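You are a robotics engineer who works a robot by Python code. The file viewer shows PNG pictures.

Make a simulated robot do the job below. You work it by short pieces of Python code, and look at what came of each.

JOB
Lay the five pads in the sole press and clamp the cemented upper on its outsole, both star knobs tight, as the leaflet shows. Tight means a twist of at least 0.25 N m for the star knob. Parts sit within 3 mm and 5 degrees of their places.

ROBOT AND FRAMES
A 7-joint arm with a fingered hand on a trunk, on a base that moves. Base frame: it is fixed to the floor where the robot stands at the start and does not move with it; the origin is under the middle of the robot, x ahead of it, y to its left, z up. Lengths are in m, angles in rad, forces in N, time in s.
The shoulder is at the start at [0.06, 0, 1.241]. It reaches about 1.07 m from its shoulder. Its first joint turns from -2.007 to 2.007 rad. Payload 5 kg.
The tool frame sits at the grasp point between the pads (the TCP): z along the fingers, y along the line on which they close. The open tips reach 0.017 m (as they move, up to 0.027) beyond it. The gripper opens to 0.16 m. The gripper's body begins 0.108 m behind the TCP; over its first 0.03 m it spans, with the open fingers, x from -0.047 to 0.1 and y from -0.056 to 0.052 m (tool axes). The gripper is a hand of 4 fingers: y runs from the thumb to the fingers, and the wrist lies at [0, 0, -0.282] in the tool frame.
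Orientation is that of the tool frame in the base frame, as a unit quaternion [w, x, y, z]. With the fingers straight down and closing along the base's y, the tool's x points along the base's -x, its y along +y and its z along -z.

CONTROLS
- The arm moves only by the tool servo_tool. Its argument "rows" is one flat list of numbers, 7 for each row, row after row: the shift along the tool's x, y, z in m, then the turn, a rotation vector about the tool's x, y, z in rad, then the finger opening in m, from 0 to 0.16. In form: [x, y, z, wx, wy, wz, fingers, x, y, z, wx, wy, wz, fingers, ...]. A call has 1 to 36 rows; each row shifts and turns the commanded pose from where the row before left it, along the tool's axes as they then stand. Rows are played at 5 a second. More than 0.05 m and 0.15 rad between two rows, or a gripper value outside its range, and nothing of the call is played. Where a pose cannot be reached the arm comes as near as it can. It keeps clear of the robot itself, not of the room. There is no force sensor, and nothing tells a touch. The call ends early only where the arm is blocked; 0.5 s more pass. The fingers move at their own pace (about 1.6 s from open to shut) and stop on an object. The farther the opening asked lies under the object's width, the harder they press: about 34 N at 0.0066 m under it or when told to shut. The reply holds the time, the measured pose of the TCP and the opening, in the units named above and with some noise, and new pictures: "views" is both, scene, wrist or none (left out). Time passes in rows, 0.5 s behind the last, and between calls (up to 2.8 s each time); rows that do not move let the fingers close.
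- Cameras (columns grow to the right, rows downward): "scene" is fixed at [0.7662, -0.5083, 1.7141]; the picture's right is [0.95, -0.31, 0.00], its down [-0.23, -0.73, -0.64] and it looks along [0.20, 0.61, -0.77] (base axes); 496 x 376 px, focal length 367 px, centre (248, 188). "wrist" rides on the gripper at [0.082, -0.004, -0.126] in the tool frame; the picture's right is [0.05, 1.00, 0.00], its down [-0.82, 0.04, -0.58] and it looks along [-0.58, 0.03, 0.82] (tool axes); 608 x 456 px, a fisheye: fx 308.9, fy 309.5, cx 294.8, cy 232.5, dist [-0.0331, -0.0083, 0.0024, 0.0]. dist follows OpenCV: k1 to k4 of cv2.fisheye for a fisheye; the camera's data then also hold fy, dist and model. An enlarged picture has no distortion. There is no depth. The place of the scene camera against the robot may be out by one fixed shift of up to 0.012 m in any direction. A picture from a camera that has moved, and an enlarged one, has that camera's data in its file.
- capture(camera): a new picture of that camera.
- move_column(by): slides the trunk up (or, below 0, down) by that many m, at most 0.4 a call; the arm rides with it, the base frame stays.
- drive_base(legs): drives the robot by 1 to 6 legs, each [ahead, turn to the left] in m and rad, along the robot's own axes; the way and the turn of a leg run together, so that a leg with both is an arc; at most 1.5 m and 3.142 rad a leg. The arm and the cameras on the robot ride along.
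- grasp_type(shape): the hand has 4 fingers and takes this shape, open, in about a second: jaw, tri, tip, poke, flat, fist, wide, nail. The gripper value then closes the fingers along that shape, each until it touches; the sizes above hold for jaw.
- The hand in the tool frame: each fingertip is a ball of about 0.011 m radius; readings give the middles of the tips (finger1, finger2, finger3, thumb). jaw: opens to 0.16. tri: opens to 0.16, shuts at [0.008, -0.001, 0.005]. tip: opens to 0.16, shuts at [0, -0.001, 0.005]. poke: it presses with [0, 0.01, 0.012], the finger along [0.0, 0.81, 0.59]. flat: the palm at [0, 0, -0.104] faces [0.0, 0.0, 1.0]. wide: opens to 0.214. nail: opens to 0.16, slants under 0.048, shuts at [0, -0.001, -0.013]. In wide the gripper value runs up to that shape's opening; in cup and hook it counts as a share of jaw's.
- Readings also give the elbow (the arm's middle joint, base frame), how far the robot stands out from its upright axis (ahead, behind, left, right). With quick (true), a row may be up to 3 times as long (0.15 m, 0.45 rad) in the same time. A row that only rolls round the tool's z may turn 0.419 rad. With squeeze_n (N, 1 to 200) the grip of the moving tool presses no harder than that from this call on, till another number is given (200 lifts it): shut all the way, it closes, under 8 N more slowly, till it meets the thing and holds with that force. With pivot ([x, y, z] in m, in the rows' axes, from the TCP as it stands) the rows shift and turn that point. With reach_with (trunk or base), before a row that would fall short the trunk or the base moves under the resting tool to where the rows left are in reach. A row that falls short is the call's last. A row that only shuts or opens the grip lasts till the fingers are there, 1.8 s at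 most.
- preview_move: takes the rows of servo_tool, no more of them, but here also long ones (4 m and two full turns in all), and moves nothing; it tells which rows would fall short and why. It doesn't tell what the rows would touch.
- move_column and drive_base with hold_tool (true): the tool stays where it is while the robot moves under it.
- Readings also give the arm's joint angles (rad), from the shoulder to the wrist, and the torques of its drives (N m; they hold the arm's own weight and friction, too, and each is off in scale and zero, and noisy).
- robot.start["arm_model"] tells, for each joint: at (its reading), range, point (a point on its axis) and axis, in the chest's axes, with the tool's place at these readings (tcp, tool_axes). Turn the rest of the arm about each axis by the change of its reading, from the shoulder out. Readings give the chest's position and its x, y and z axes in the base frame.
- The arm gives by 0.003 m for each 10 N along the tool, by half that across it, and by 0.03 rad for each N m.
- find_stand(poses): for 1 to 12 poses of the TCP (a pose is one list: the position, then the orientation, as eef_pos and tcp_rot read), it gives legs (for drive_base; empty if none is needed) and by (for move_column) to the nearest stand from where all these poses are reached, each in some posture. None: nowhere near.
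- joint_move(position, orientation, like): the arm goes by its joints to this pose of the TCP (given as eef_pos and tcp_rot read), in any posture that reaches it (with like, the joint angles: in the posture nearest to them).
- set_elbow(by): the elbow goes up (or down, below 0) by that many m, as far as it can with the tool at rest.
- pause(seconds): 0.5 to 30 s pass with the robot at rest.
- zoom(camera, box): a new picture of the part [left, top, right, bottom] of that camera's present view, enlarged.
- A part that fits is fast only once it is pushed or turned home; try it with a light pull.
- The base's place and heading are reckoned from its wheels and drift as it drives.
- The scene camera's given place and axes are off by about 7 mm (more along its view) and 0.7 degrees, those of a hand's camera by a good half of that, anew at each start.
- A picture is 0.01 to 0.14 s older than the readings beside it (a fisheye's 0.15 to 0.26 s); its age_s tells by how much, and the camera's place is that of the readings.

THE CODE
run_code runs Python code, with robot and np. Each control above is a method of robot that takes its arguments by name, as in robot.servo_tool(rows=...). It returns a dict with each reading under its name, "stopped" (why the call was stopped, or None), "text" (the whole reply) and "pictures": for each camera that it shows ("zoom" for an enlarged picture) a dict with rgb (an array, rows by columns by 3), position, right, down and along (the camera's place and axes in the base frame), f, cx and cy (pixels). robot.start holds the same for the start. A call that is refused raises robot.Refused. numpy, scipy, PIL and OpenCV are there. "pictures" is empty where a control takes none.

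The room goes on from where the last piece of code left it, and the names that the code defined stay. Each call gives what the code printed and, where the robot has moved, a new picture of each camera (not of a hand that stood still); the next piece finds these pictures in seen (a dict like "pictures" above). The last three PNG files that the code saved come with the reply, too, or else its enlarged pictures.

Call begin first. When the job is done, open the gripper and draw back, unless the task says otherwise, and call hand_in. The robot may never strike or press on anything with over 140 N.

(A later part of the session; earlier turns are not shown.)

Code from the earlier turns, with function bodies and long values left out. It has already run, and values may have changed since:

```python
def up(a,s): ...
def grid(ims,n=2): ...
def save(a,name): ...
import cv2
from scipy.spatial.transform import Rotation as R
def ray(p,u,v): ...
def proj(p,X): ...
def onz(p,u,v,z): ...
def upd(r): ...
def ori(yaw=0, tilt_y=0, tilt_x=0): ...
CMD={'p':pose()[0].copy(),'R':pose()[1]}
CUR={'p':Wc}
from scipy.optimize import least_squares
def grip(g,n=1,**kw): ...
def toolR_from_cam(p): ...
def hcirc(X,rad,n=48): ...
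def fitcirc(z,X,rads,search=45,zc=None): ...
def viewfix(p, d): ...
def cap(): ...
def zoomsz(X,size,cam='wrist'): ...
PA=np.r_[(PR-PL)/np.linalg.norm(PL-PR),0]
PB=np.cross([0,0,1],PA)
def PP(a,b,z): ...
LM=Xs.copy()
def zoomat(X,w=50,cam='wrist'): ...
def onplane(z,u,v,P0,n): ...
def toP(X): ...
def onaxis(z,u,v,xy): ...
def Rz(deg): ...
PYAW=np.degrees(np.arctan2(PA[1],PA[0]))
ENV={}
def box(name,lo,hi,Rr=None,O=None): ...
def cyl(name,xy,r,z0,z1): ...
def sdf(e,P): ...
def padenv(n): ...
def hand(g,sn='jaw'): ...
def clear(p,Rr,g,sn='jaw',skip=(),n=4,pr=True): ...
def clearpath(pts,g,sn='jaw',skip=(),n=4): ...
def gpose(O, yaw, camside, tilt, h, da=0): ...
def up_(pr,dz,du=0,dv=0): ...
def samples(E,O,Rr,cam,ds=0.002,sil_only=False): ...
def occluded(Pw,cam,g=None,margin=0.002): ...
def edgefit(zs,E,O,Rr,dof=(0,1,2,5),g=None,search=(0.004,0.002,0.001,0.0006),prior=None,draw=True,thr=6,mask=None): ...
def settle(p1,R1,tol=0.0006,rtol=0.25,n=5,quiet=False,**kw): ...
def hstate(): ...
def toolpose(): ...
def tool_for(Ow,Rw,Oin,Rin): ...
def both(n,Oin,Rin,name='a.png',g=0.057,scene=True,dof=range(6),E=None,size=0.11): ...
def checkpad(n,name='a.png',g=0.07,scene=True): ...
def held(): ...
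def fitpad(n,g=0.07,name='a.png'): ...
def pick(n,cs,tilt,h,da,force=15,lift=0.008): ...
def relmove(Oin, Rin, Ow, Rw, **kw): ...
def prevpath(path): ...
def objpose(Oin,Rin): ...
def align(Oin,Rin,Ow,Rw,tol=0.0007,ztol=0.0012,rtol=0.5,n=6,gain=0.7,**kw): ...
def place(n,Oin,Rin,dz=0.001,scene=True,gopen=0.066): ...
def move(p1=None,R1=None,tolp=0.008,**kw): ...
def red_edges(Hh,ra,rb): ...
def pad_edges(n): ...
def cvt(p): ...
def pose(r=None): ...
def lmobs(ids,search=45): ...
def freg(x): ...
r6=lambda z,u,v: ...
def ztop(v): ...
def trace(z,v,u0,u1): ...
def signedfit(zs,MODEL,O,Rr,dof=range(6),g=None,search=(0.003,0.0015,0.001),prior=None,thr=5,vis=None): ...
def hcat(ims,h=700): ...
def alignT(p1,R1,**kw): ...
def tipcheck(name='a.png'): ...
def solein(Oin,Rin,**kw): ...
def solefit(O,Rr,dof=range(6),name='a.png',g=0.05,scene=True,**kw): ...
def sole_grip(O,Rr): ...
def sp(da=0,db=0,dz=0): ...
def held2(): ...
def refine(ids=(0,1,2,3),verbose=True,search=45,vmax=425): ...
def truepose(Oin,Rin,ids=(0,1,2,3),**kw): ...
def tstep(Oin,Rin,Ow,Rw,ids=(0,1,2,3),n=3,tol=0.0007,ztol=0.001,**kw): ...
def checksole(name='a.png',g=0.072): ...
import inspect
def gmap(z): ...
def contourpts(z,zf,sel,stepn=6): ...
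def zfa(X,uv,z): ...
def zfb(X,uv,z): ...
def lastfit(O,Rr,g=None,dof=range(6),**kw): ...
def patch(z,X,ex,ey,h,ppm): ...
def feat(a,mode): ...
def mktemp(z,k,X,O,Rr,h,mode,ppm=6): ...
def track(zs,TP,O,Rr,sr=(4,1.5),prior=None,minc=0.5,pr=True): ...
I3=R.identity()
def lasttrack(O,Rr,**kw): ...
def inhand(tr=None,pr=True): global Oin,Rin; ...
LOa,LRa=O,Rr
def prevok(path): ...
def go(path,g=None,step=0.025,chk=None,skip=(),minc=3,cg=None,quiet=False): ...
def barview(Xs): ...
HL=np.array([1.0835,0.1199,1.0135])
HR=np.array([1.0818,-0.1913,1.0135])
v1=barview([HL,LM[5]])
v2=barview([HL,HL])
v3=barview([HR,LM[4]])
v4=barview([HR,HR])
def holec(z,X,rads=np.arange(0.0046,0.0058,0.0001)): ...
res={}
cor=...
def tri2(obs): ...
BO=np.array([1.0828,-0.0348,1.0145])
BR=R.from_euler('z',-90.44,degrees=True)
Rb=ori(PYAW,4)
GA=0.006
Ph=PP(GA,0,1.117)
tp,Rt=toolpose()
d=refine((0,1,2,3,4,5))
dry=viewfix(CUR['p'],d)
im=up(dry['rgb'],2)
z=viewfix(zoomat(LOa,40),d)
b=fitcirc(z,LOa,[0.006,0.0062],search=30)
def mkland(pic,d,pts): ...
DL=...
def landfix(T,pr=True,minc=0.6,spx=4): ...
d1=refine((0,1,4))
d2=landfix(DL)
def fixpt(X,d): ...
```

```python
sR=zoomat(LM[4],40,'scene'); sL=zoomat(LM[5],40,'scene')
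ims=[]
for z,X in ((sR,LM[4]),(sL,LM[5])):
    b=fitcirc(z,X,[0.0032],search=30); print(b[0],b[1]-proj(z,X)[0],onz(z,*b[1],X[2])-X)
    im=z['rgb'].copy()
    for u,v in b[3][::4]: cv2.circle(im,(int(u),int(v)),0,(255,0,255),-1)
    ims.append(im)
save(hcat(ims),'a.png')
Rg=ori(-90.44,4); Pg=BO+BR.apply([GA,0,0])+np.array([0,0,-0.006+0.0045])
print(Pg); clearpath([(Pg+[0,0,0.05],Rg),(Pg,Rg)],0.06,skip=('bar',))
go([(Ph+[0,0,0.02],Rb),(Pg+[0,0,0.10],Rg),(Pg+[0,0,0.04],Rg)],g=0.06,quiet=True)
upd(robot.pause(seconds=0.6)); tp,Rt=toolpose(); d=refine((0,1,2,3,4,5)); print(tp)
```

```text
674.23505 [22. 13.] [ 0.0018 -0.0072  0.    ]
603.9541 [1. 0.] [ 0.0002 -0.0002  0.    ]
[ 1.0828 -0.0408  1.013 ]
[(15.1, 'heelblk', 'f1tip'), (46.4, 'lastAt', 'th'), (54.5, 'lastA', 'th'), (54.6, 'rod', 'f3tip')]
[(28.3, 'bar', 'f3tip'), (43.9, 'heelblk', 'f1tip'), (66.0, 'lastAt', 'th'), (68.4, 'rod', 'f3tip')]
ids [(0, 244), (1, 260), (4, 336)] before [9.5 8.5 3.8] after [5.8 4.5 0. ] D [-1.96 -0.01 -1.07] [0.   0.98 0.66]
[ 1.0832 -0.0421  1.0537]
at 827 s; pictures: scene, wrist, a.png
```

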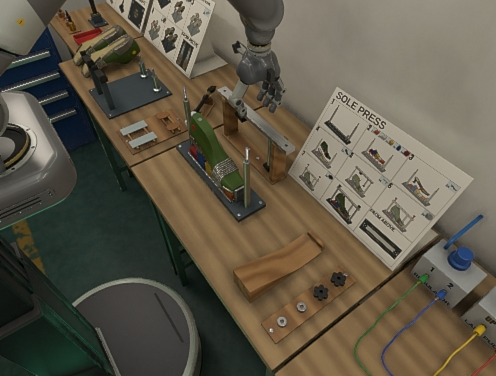

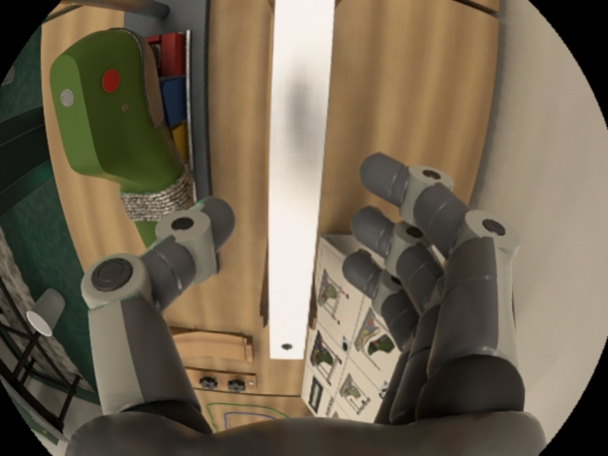

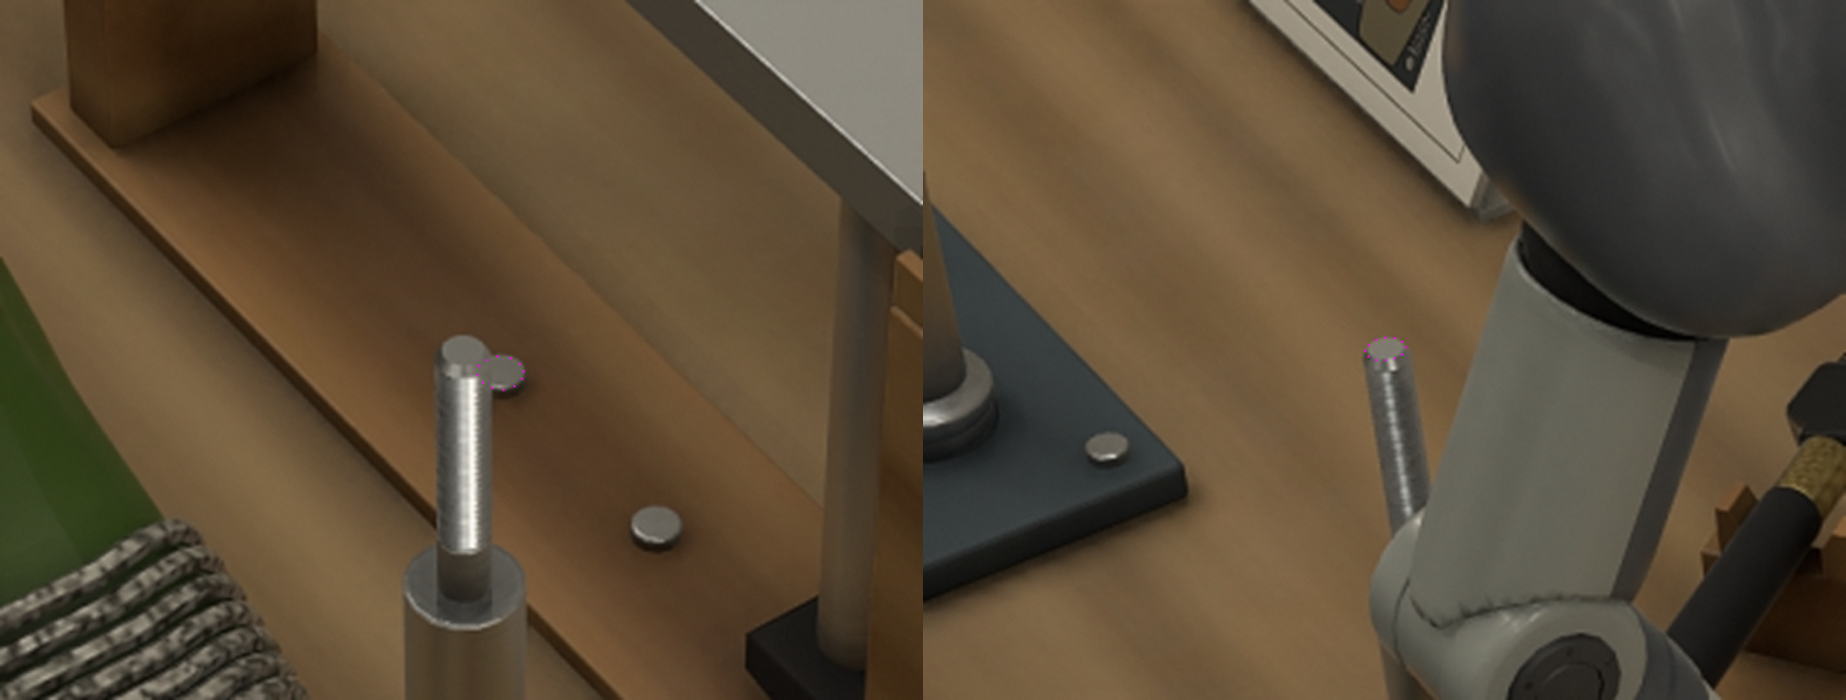

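```python
BW=0.0155
P=[];N=[]
for a in np.arange(-0.10,0.174,0.004):
    for s in (1,-1): P.append([a,s*BW,0]); N.append([0,-s,0])
for b in np.arange(-0.013,0.0131,0.002): P.append([0.1747,b,0]); N.append([-1,0,0])
for t in np.linspace(0,2*np.pi,20,endpoint=False): P.append([0.155+0.005*np.cos(t),0.005*np.sin(t),0]); N.append([np.cos(t),np.sin(t),0])
BAR=(np.array(P),np.array(N))
def barviews(O,Rr):
    return [zoomsz(O+Rr.apply([a,0,0]),s) for a,s in ((-0.065,0.06),(0.0,0.07),(0.085,0.06),(0.16,0.045))]
def bartrack(O,Rr,pr=True,g=0.031,dof=range(6),prior=[.002,.003,.003,.01,.03,.03],**kw):
    zs=barviews(O,Rr); o,r_,ims=signedfit(zs,BAR,O,Rr,dof=dof,g=g,prior=prior,**kw); return o,r_,ims
move(Pg,Rg,step=0.01); alignT(Pg,Rg)
upd(robot.pause(seconds=0.6)); tp,Rt=toolpose()
o,r_,ims=bartrack(BO,BR,g=0.06); save(grid(ims,2),'a.png'); print(tp)
```

```text
at [ 1.0826 -0.039   1.0124] err mm [-0.2  1.8 -0.6] deg [-0.15 -0.02  0.15] gap 0.0601 q [-0.051, 0.935, 0.033, 1.527, -0.136, 0.785, -0.19]
aligned 2 mm [ 0.3 -0.5  0.2] deg [ 0.02  0.12 -0.02]
fit [ 1.0831 -0.0328  1.0163] ypr [-90.38  -0.    -0.09] n [31, 40, 48, 64] median mm 0.01 inl 1.0
[ 1.0831 -0.0413  1.0133]
at 831 s; pictures: scene, wrist, a.png
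```

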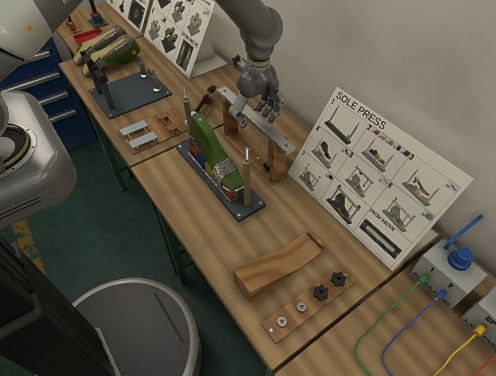

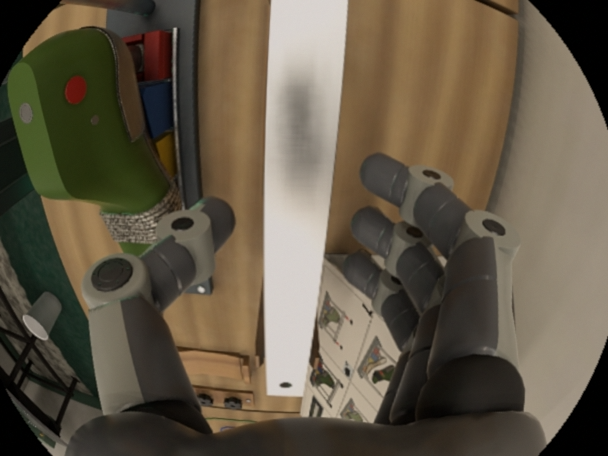

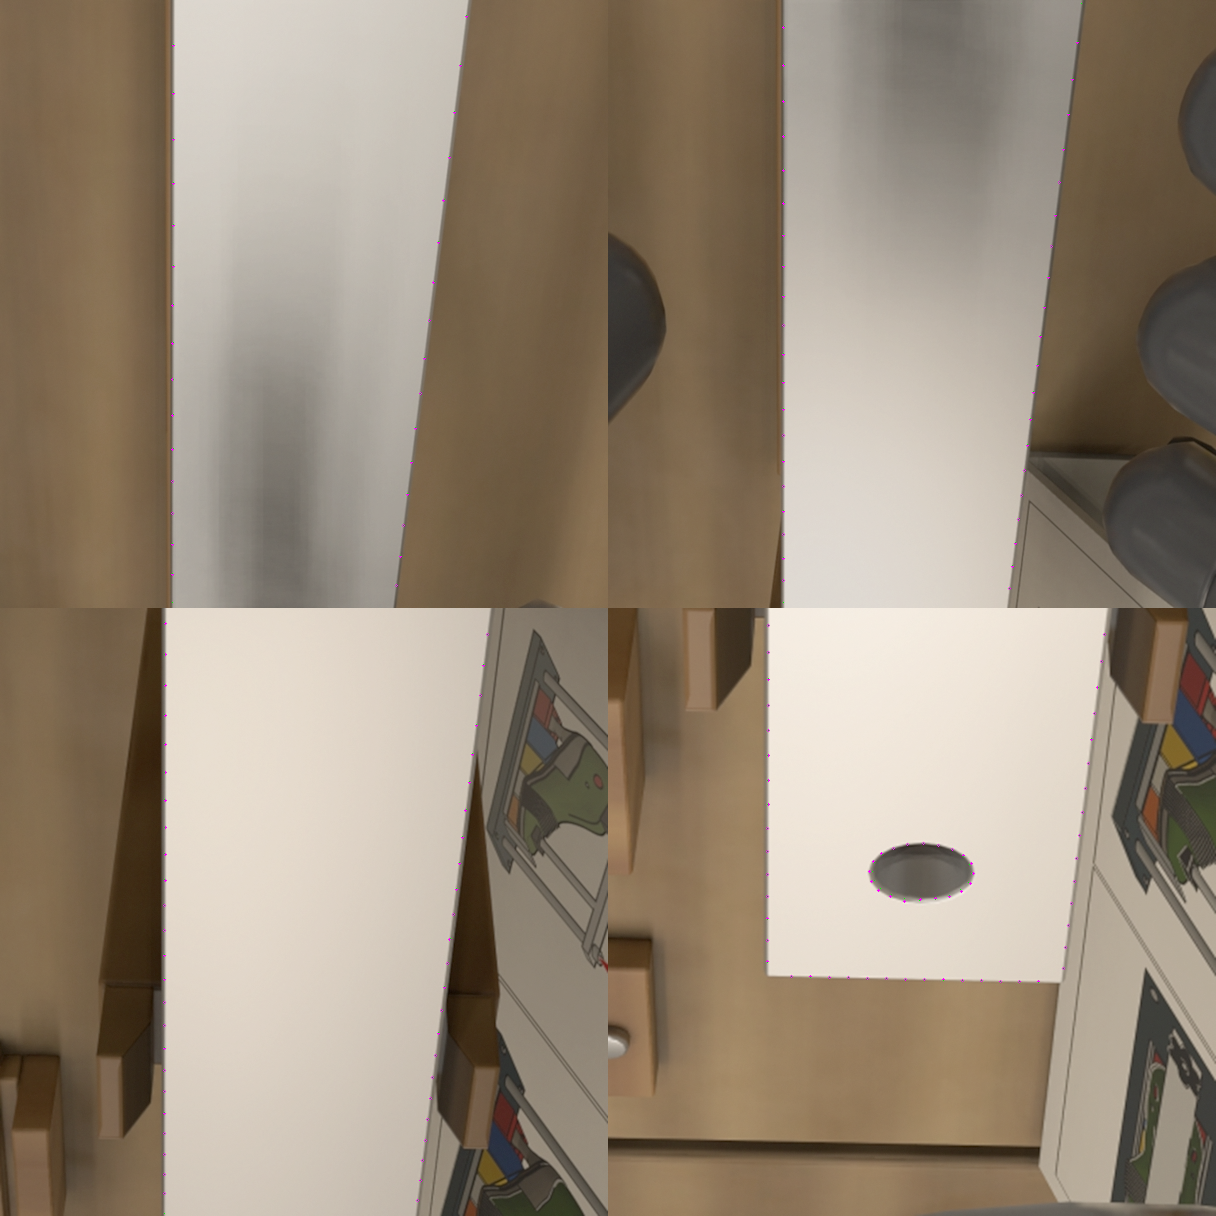

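```python
P,N=BAR; P=P.copy(); m=np.abs(np.abs(P[:,1])-0.0155)<1e-6; P[m,1]*=0.0156/0.0155; BAR=(P,N)
move(CMD['p']+[0,0,0.001],sync=0,quiet=True)
grip(0.045,squeeze_n=10); grip(0.0,squeeze_n=10); upd(robot.pause(seconds=1.0))
grip(0.0,squeeze_n=200); upd(robot.pause(seconds=2.0)); hstate()
tp,Rt=toolpose(); o,r_,ims=bartrack(BO+[0,0,0.001],BR); Oin=Rt.inv().apply(o-tp); Rin=Rt.inv()*r_; print(Oin)
move(CMD['p']+[0,0,0.007],sync=0,step=0.003); o,r_,ims=inhand(bartrack); hstate()
upd(robot.pause(seconds=1.5)); o,r_,ims=inhand(bartrack)
save(zoomsz((1.083,-0.035,0.98),0.36,'scene')['rgb'],'a.png')
```

```text
gap 0.0274 tips [[0.0305, 0.0246, 0.0062], [-0.0007, 0.0239, 0.0057], [-0.0303, 0.0239, 0.0061], [0.0002, -0.0246, 0.0034]] tq [0.39, -36.31, -0.91, -10.14, -0.2, -0.11, -0.14]
fit [ 1.0834 -0.0356  1.0146] ypr [-90.28   0.04  -0.27] n [32, 37, 48, 62] median mm 0.01 inl 0.99
[ 0.0078 -0.0005 -0.0011]
at [ 1.0844 -0.0425  1.0202] err mm [ 0.8 -0.  -1.7] deg [0.05 0.14 0.14] gap 0.0274 q [-0.047, 0.922, 0.033, 1.525, -0.14, 0.803, -0.199]
fit [ 1.0839 -0.0336  1.0205] ypr [-90.43   0.28  -0.83] n [32, 37, 48, 62] median mm 0.0 inl 0.99
in-hand change mm [-0.07  0.02  0.01] deg [0.34 0.24 0.07]
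gap 0.0274 tips [[0.0305, 0.0246, 0.0062], [-0.0007, 0.0239, 0.0057], [-0.0303, 0.0239, 0.0061], [0.0002, -0.0246, 0.0034]] tq [-0.22, -39.81, 0.67, -11.73, 0.02, -0.18, -0.15]
fit [ 1.0838 -0.034   1.0204] ypr [-90.45   0.3   -0.94] n [32, 37, 48, 63] median mm 0.0 inl 0.99
in-hand change mm [-0.35  0.01  0.11] deg [0.1  0.02 0.02]
at 841 s; pictures: scene, wrist, a.png
```

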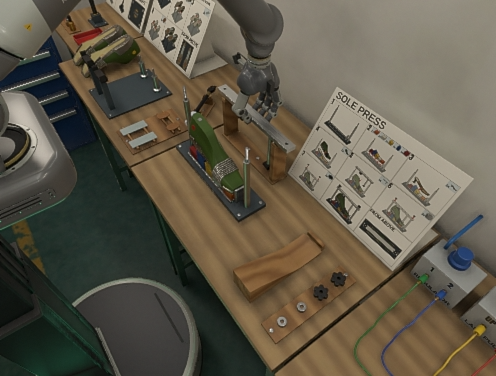

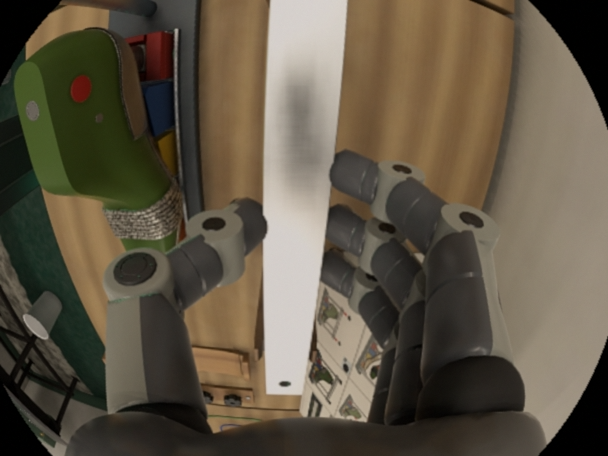

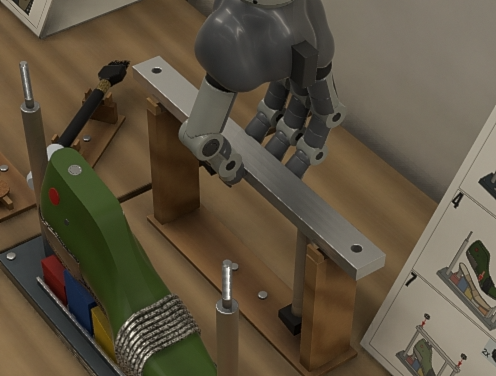

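```python
move(CMD['p']+[0,0,0.025],sync=0,step=0.006); o,r_,ims=inhand(bartrack)
for i in range(2):
    upd(robot.pause(seconds=2)); o,r_,ims=inhand(bartrack)
hstate(); save(grid(ims,2),'b.png')
save(zoomsz((1.083,-0.035,1.0),0.36,'scene')['rgb'],'a.png')
```

```text
at [ 1.0834 -0.0408  1.0461] err mm [-0.3  1.6 -0.8] deg [0.05 0.14 0.14] gap 0.0274 q [-0.049, 0.874, 0.031, 1.539, -0.152, 0.845, -0.208]
fit [ 1.084  -0.0327  1.0467] ypr [-90.46   0.31  -0.93] n [32, 36, 48, 63] median mm 0.01 inl 0.99
in-hand change mm [ 0.13  0.01 -0.03] deg [ 0.02 -0.   -0.01]
fit [ 1.084  -0.0326  1.0467] ypr [-90.5    0.32  -0.84] n [32, 36, 48, 63] median mm 0.0 inl 0.99
in-hand change mm [ 0.01 -0.08 -0.01] deg [-0.1  -0.    0.03]
fit [ 1.0839 -0.0327  1.0467] ypr [-90.5    0.32  -0.92] n [32, 36, 48, 63] median mm 0.0 inl 0.99
in-hand change mm [ 0.02 -0.   -0.02] deg [0.08 0.   0.  ]
gap 0.0274 tips [[0.0305, 0.0246, 0.0062], [-0.0007, 0.0239, 0.0057], [-0.0303, 0.0239, 0.0061], [0.0002, -0.0246, 0.0034]] tq [0.21, -38.9, 0.51, -11.92, -0.01, -0.15, -0.17]
at 848 s; pictures: scene, wrist, b.png, a.png
```

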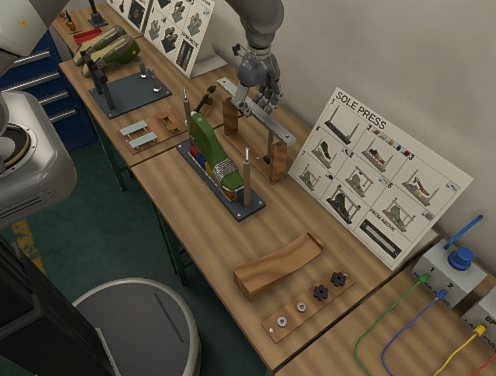

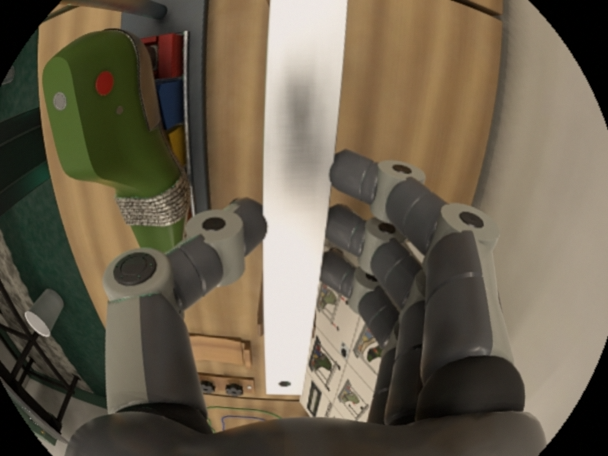

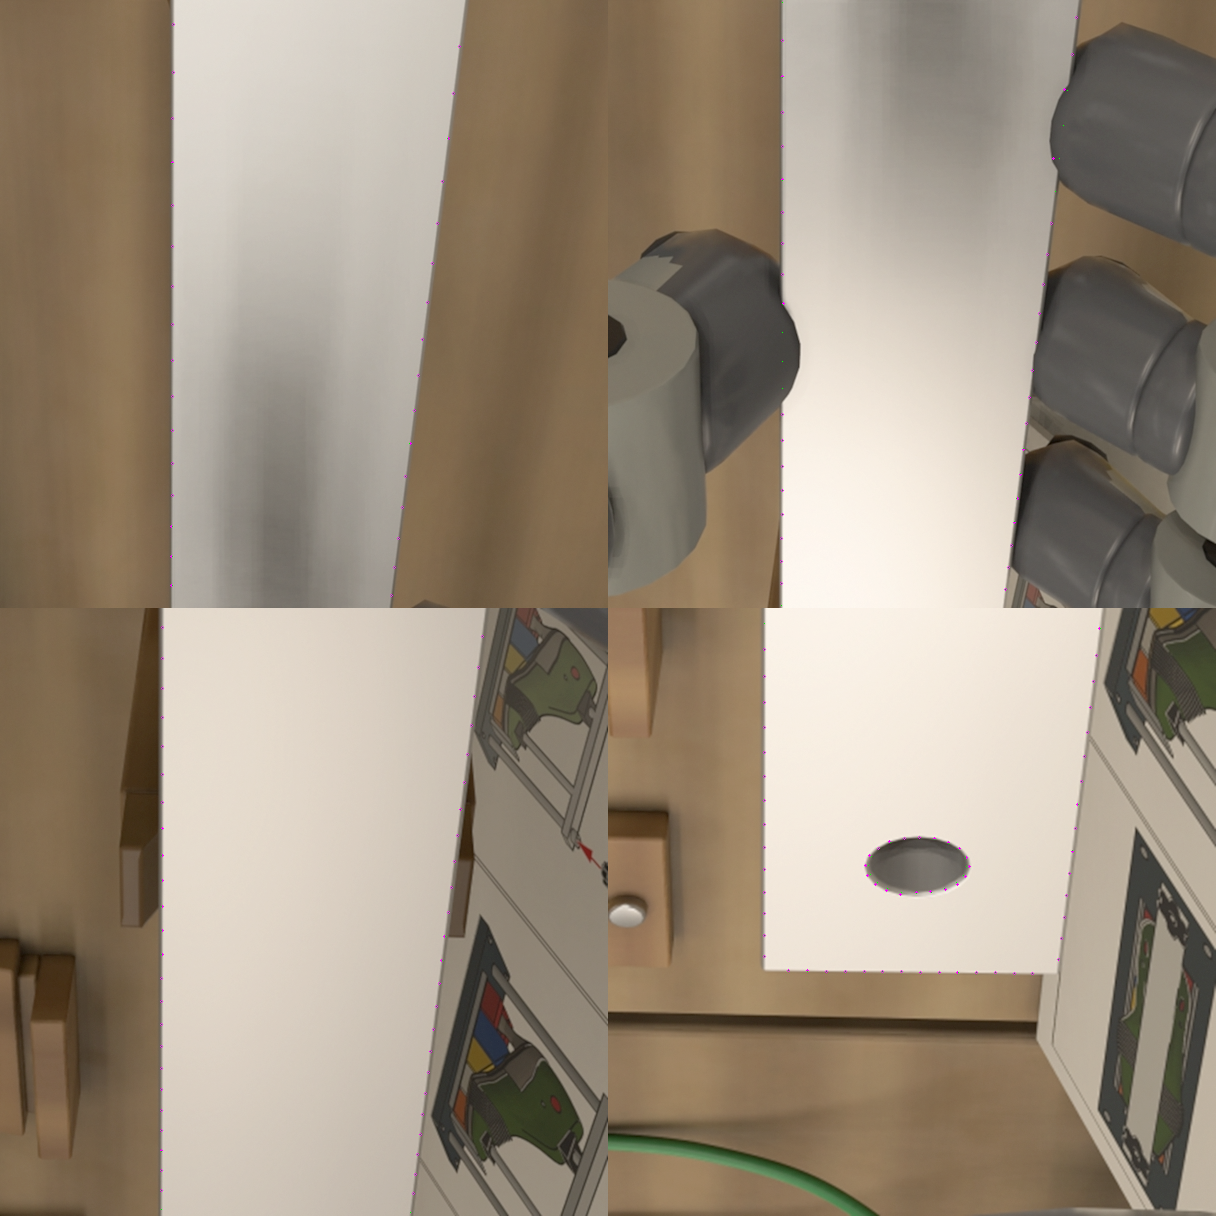

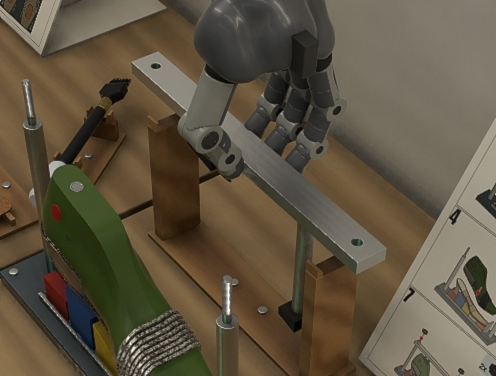

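```python
BOt=(LM[4]+LM[5])/2; dd=LM[4]-LM[5]; BRt=R.from_euler('z',np.arctan2(dd[1],dd[0])); print(BOt,BRt.as_euler('ZYX',degrees=True))
def BT(z): return np.r_[BOt[:2],z]
p1,R1=tool_for([1.083,-0.033,1.185],BR,Oin,Rin); p2,R2=tool_for(BT(1.185),BRt,Oin,Rin); p3,R3=tool_for(BT(1.123),BRt,Oin,Rin)
assert prevok([(p1,R1),(p2,R2),(p3,R3)])
move(p1,R1,step=0.012); move(p2,R2,step=0.015); o,r_,ims=inhand(bartrack)
move(p3,R3,step=0.01); o,r_,ims=inhand(bartrack)
def bartrue(pr=True):
    upd(robot.pause(seconds=0.5)); tp,Rt=toolpose(); d=landfix(DL,pr=pr)
    return fixpt(tp+Rt.apply(Oin),d),R.from_rotvec(d[3:])*Rt*Rin
def barrep(O,Rr):
    out=[]
    for a,X in ((0.155,LM[4]),(-0.155,LM[5])):
        H=O+Rr.apply([a,0,-0.012]); e=H-X; out.append(np.array([e@PA,e@PB,e[2]])*1000)
    print('toe hole a,b,z',out[0].round(1),'heel hole',out[1].round(1),'ypr',(BRt.inv()*Rr).as_euler('ZYX',degrees=True).round(2))
O,Rr=bartrue(); barrep(O,Rr)
def scenehole(O,Rr,show=True):
    ims=[]
    for a in (0.155,-0.155):
        H=O+Rr.apply([a,0,0]); z=zoomat(H-[0,0,0.008],40,'scene'); b=fitcirc(z,H,[0.005],search=15); e=onz(z,*b[1],H[2])-H
        print(' scene hole',a,int(b[0]),'a,b',np.round([e@PA*1000,e@PB*1000],1))
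        im=z['rgb'].copy()
        for u,v in proj(z,hcirc(H,0.005))[::4]: cv2.circle(im,(int(u),int(v)),0,(255,0,255),-1)
        ims.append(im)
    return ims
save(hcat(scenehole(O,Rr)),'a.png'); save(zoomsz(PP(0,0,1.02),0.40,'scene')['rgb'],'b.png')
```

```text
[ 0.938  -0.0488  1.0983] [-90.3631   0.       0.    ]
at [ 1.0842 -0.0409  1.1814] err mm [ 0.7 -0.4 -2. ] deg [-0.02 -0.03  0.01] gap 0.0274 q [-0.061, 0.653, 0.017, 1.538, -0.227, 1.093, -0.264]
at [ 0.9371 -0.0563  1.1822] err mm [-1.4 -0.  -1.2] deg [-0.04 -0.19 -0.08] gap 0.0272 q [-0.033, 0.346, 0.03, 2.054, -0.136, 0.843, -0.225]
fit [ 0.9393 -0.0488  1.1837] ypr [-90.5    0.07   0.06] n [32, 37, 48, 63] median mm 0.0 inl 0.99
in-hand change mm [-0.02 -0.18  0.21] deg [-0.07 -0.02  0.04]
at [ 0.9375 -0.0555  1.1211] err mm [-1.   0.8 -0.3] deg [-0.09  0.06 -0.07] gap 0.0272 q [-0.03, 0.464, 0.035, 2.075, -0.084, 0.681, -0.192]
fit [ 0.9371 -0.0482  1.123 ] ypr [-90.45   0.05  -0.04] n [32, 37, 48, 63] median mm 0.01 inl 0.99
in-hand change mm [ 0.03  0.01 -0.04] deg [-0.03  0.03  0.  ]
land ncc [0.96, 0.96, 0.99, 0.98, 0.98, 0.97, 0.91, 0.97, 0.97, 0.99, 0.89] res px [0.02 0.03 0.07 0.04 0.02 0.02 0.08 0.05 0.02 0.05 0.01] D [-0.42  0.29 -0.6 ] [-0.04 -0.09 -0.04]
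toe hole a,b,z [-0.7 -1.2 12. ] heel hole [-0.6 -0.5 12.5] ypr [-0.12  0.01  0.05]
 scene hole 0.155 1090 a,b [ 1.3 -0. ]
 scene hole -0.155 1310 a,b [1.  0.5]
at 857 s; pictures: scene, wrist, a.png, b.png
```

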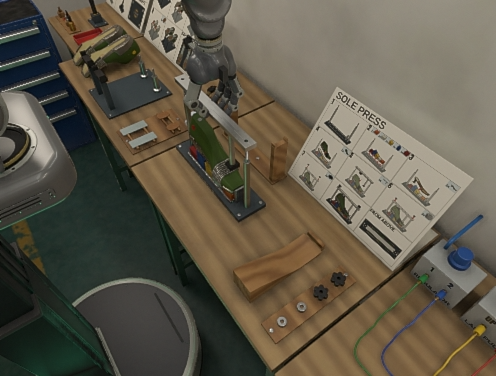

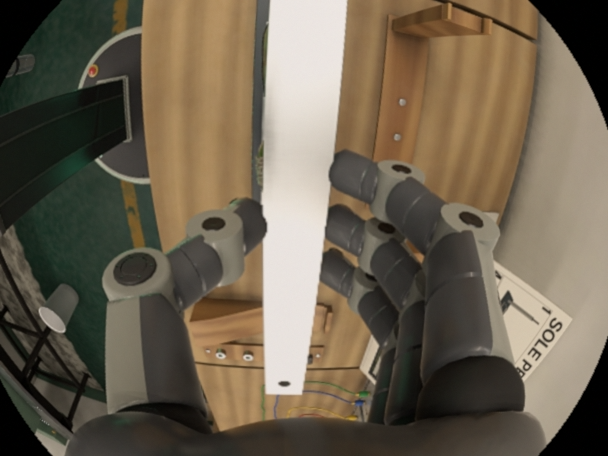

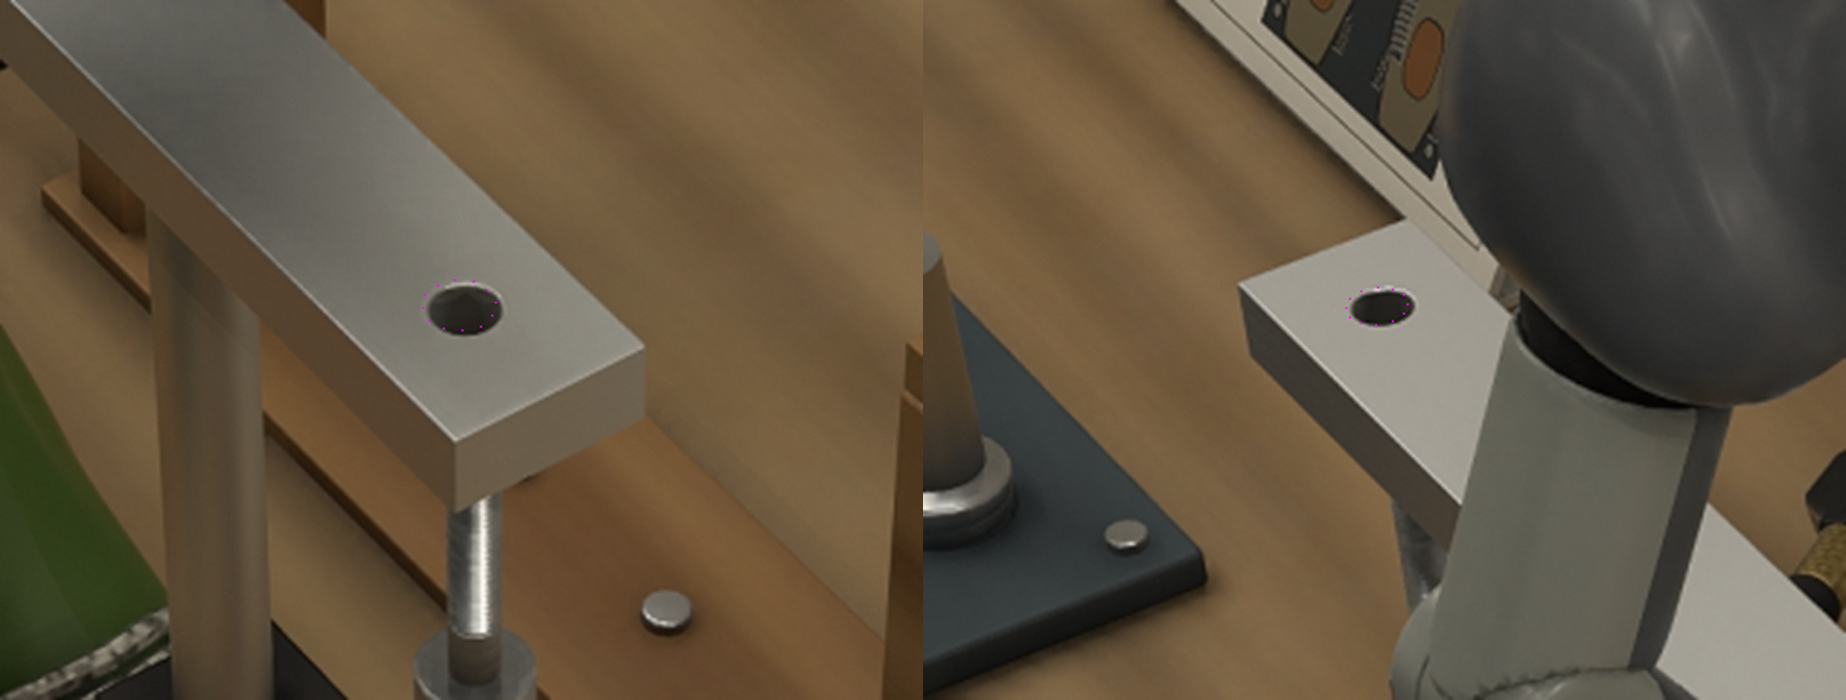

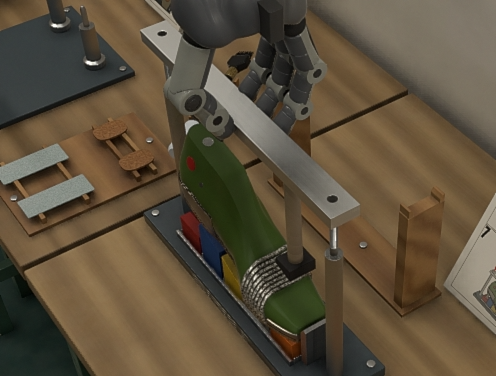

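```python
P,N=BAR; P=P.copy(); m=np.abs(np.abs(P[:,1])-0.0156)<1e-6; P[m,1]*=0.01565/0.0156; BAR=(P,N)
o,r_,ims=inhand(bartrack); o,r_,ims=inhand(bartrack)
def barstep(z,n=4,tol=0.0004,ztol=0.001):
    for i in range(n+1):
        O,Rr=bartrue(pr=False); barrep(O,Rr); e=O-BT(z); er=(Rr*BRt.inv()).as_rotvec()
        worst=max(np.linalg.norm((O+Rr.apply([a,0,-0.012])-X)[:2]) for a,X in ((0.155,LM[4]),(-0.155,LM[5])))
        if (worst<tol and abs(e[2])<ztol) or i==n: break
        gn=np.array([0.7,0.7,1.0]); dR=R.from_rotvec(-0.7*er); tp=O-(Rr*Rin.inv()).apply(Oin)
        p1=(O-gn*e)+dR.apply(tp-O)
        move(CMD['p']+(p1-tp),dR*CMD['R'],sync=0,hold=2,quiet=True,step=0.003)
    return O,Rr
O,Rr=barstep(1.1135,n=5)
save(hcat(scenehole(O,Rr)),'a.png'); hstate()
```

```text
fit [ 0.9371 -0.0489  1.1226] ypr [-90.46   0.03  -0.14] n [32, 37, 48, 64] median mm 0.01 inl 0.98
in-hand change mm [-0.72  0.01  0.4 ] deg [ 0.09 -0.02  0.01]
fit [ 0.9371 -0.0491  1.1226] ypr [-90.47   0.07  -0.14] n [32, 37, 48, 64] median mm 0.01 inl 0.98
in-hand change mm [-0.21  0.01 -0.03] deg [-0.    0.04  0.01]
toe hole a,b,z [ 0.2 -1.2 11.6] heel hole [ 0.3 -0.4 12.2] ypr [-0.14  0.04 -0.04]
toe hole a,b,z [ 0.5 -0.4  2.2] heel hole [0.6 0.5 2.7] ypr [-0.15  0.01 -0.06]
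toe hole a,b,z [0.3 1.2 3.5] heel hole [ 0.4 -0.7  4. ] ypr [ 0.35  0.03 -0.08]
toe hole a,b,z [-0.5 -0.6  2.6] heel hole [-0.3  0.3  3.1] ypr [-0.16  0.03 -0.11]
toe hole a,b,z [-0.4 -0.5  2.6] heel hole [-0.3  0.3  3.1] ypr [-0.16  0.03 -0.11]
toe hole a,b,z [0.1 0.7 4.1] heel hole [ 0.3 -0.3  3.8] ypr [ 0.19 -0.12  0.12]
 scene hole 0.155 1067 a,b [-0.3 -0.4]
 scene hole -0.155 1321 a,b [ 1.5 -0.5]
gap 0.027 tips [[0.0305, 0.0246, 0.0062], [-0.0001, 0.023, 0.0054], [-0.0305, 0.0224, 0.0054], [-0.0002, -0.0262, 0.0039]] tq [0.51, -28.54, 0.19, -11.11, 0.01, -0.23, -0.1]
at 865 s; pictures: scene, wrist, a.png
```

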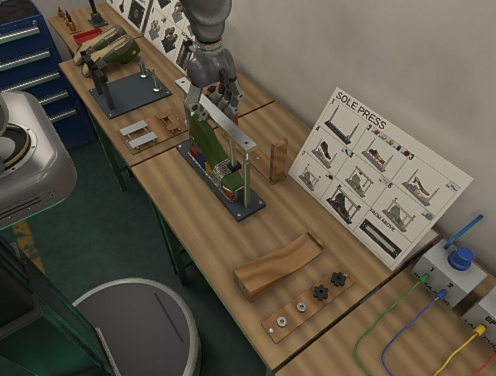

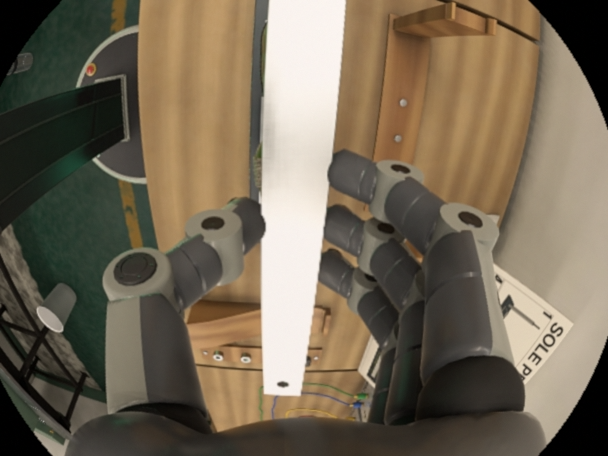

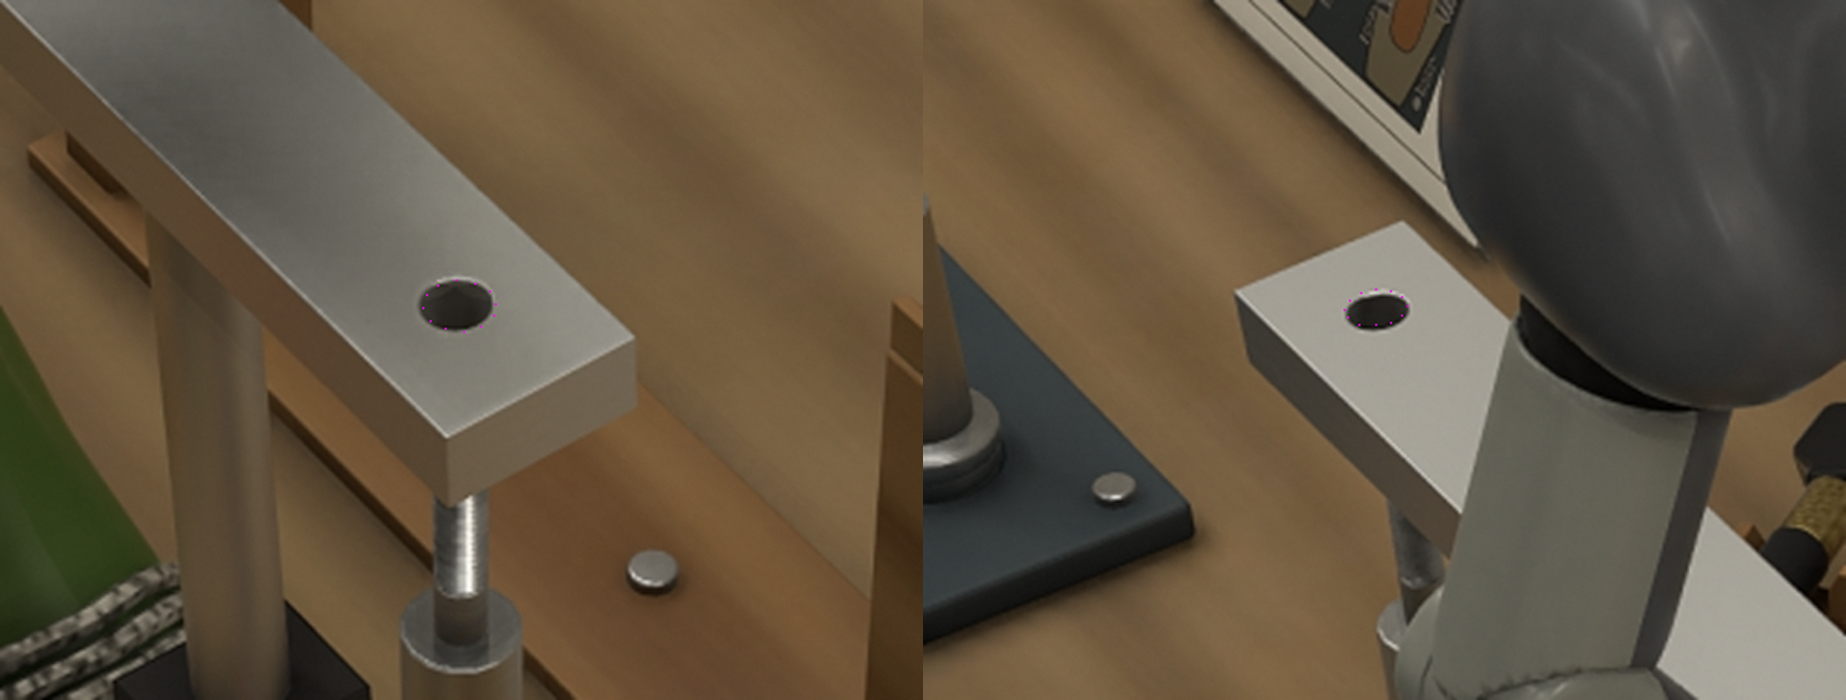

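```python
o,r_,ims=inhand(bartrack); O,Rr=bartrue(pr=False); barrep(O,Rr)
def nudge(O,Rr,z,gp=0.6,gr=0.4):
    e=O-BT(z); er=(Rr*BRt.inv()).as_rotvec(); gn=np.array([gp,gp,1.0]); dR=R.from_rotvec(-gr*er); tp=O-(Rr*Rin.inv()).apply(Oin)
    p1=(O-gn*e)+dR.apply(tp-O); move(CMD['p']+(p1-tp),dR*CMD['R'],sync=0,hold=2,quiet=True,step=0.002)
nudge(O,Rr,1.1125)
o,r_,ims=inhand(bartrack); O,Rr=bartrue(pr=False); barrep(O,Rr); hstate(); ims=scenehole(O,Rr); save(hcat(ims),'a.png')
```

```text
fit [ 0.9367 -0.0489  1.1133] ypr [-90.37  -0.43   1.6 ] n [32, 35, 48, 64] median mm 0.0 inl 0.99
in-hand change mm [ 0.14 -0.83  0.22] deg [-1.51 -0.39  0.06]
toe hole a,b,z [ 0.2 -0.2  4.8] heel hole [ 0.3 -0.3  2.5] ypr [ 0.02 -0.51  1.63]
fit [ 0.9381 -0.0483  1.1126] ypr [-90.3   -0.15   1.18] n [32, 35, 48, 63] median mm 0.01 inl 0.98
in-hand change mm [ 0.18  0.06 -0.13] deg [-0.1   0.01 -0.06]
toe hole a,b,z [-1.1  0.6  2.7] heel hole [-0.9  0.2  2.1] ypr [ 0.08 -0.19  1.3 ]
gap 0.027 tips [[0.0305, 0.0246, 0.0062], [-0.0001, 0.023, 0.0054], [-0.0305, 0.0224, 0.0054], [-0.0002, -0.0262, 0.0039]] tq [0.3, -29.1, 0.49, -10.62, 0.02, -0.15, -0.12]
 scene hole 0.155 1040 a,b [ 0.4 -0. ]
 scene hole -0.155 1326 a,b [-0.3  0.5]
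at 867 s; pictures: scene, wrist, a.png
```

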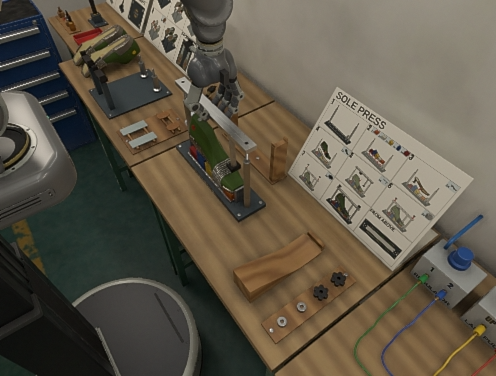

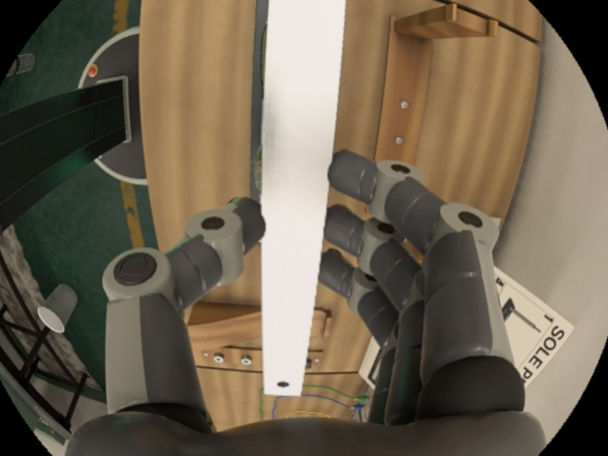

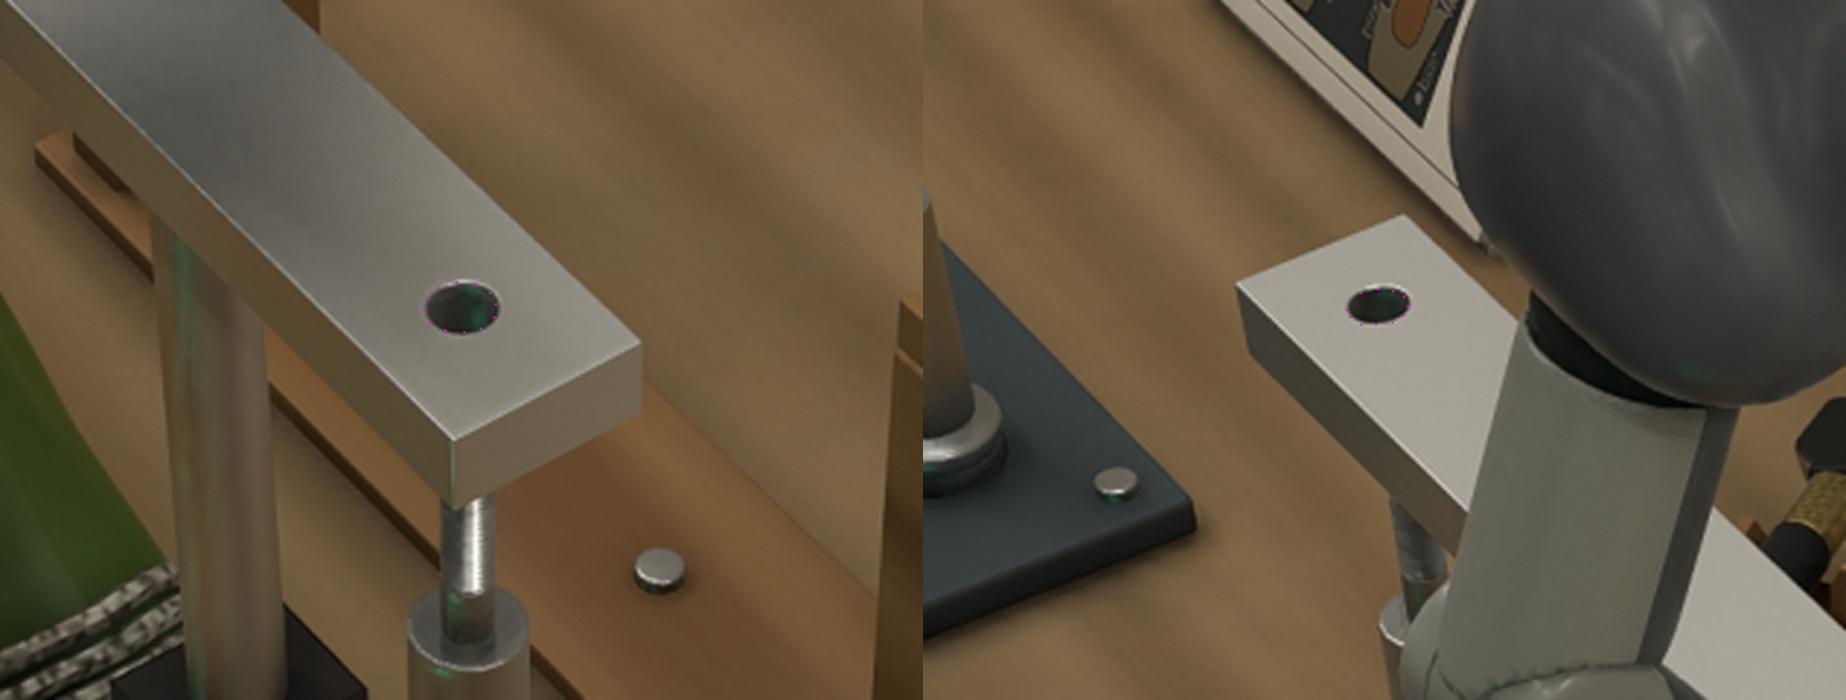

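```python
import io,contextlib
def q_(fn,*a,**k):
    with contextlib.redirect_stdout(io.StringIO()): return fn(*a,**k)
for z in (1.1105,1.1085,1.106,1.103):
    nudge(O,Rr,z); O1,R1=Oin.copy(),Rin
    q_(inhand,bartrack); O,Rr=bartrue(pr=False); barrep(O,Rr)
    dr=np.degrees((Rin*R1.inv()).as_rotvec()); print('   slip',((Oin-O1)*1000).round(1),dr.round(2),'z',O[2].round(4)); hstate()
    if abs(dr[1])>0.6 or O[2]-z>0.002: print('hang?'); break
save(hcat(scenehole(O,Rr)),'a.png')
```

```text
toe hole a,b,z [-0.3 -0.1  1.2] heel hole [-0.2 -0.5  0. ] ypr [ 0.08 -0.3   0.6 ]
   slip [-0.  0.  0.] [-0.02 -0.   -0.  ] z 1.1109
gap 0.027 tips [[0.0305, 0.0246, 0.0062], [-0.0001, 0.023, 0.0054], [-0.0305, 0.0224, 0.0054], [-0.0002, -0.0262, 0.0039]] tq [-0.08, -28.94, 0.12, -10.58, -0.06, -0.17, -0.16]
toe hole a,b,z [ 0.3 -0.2 -1.1] heel hole [ 0.4 -0.6 -2.5] ypr [ 0.07 -0.33  0.61]
   slip [ 0.1 -0.   0. ] [-0.02 -0.02 -0.01] z 1.1084
gap 0.027 tips [[0.0305, 0.0246, 0.0062], [-0.0001, 0.023, 0.0054], [-0.0305, 0.0224, 0.0054], [-0.0002, -0.0262, 0.0039]] tq [0.07, -29.17, 0.55, -10.77, -0.03, -0.16, -0.14]
toe hole a,b,z [-0.4  1.3 -6.3] heel hole [-0.3  0.4 -4.3] ypr [ 0.15  0.3  -0.01]
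   slip [-0.1  0.1  0. ] [ 0.19  0.33 -0.07] z 1.1049
gap 0.0267 tips [[0.0305, 0.0246, 0.0062], [-0.0001, 0.023, 0.0054], [-0.0297, 0.0239, 0.0062], [0.0002, -0.0253, 0.0035]] tq [0.12, -28.57, 0.47, -10.44, -0.03, -0.13, -0.18]
toe hole a,b,z [-0.2  0.4 -8. ] heel hole [-0.1 -0.4 -5.8] ypr [ 0.14  0.34 -0.09]
   slip [-0.2 -0.   0.1] [0.08 0.03 0.02] z 1.1034
gap 0.0267 tips [[0.0305, 0.0246, 0.0062], [-0.0001, 0.023, 0.0054], [-0.0297, 0.0239, 0.0062], [0.0002, -0.0253, 0.0035]] tq [-0.28, -29.36, 0.58, -10.69, -0.01, -0.09, -0.13]
 scene hole 0.155 1025 a,b [0.1 0.2]
 scene hole -0.155 1300 a,b [-0.9  0.5]
at 875 s; pictures: scene, wrist, a.png
```

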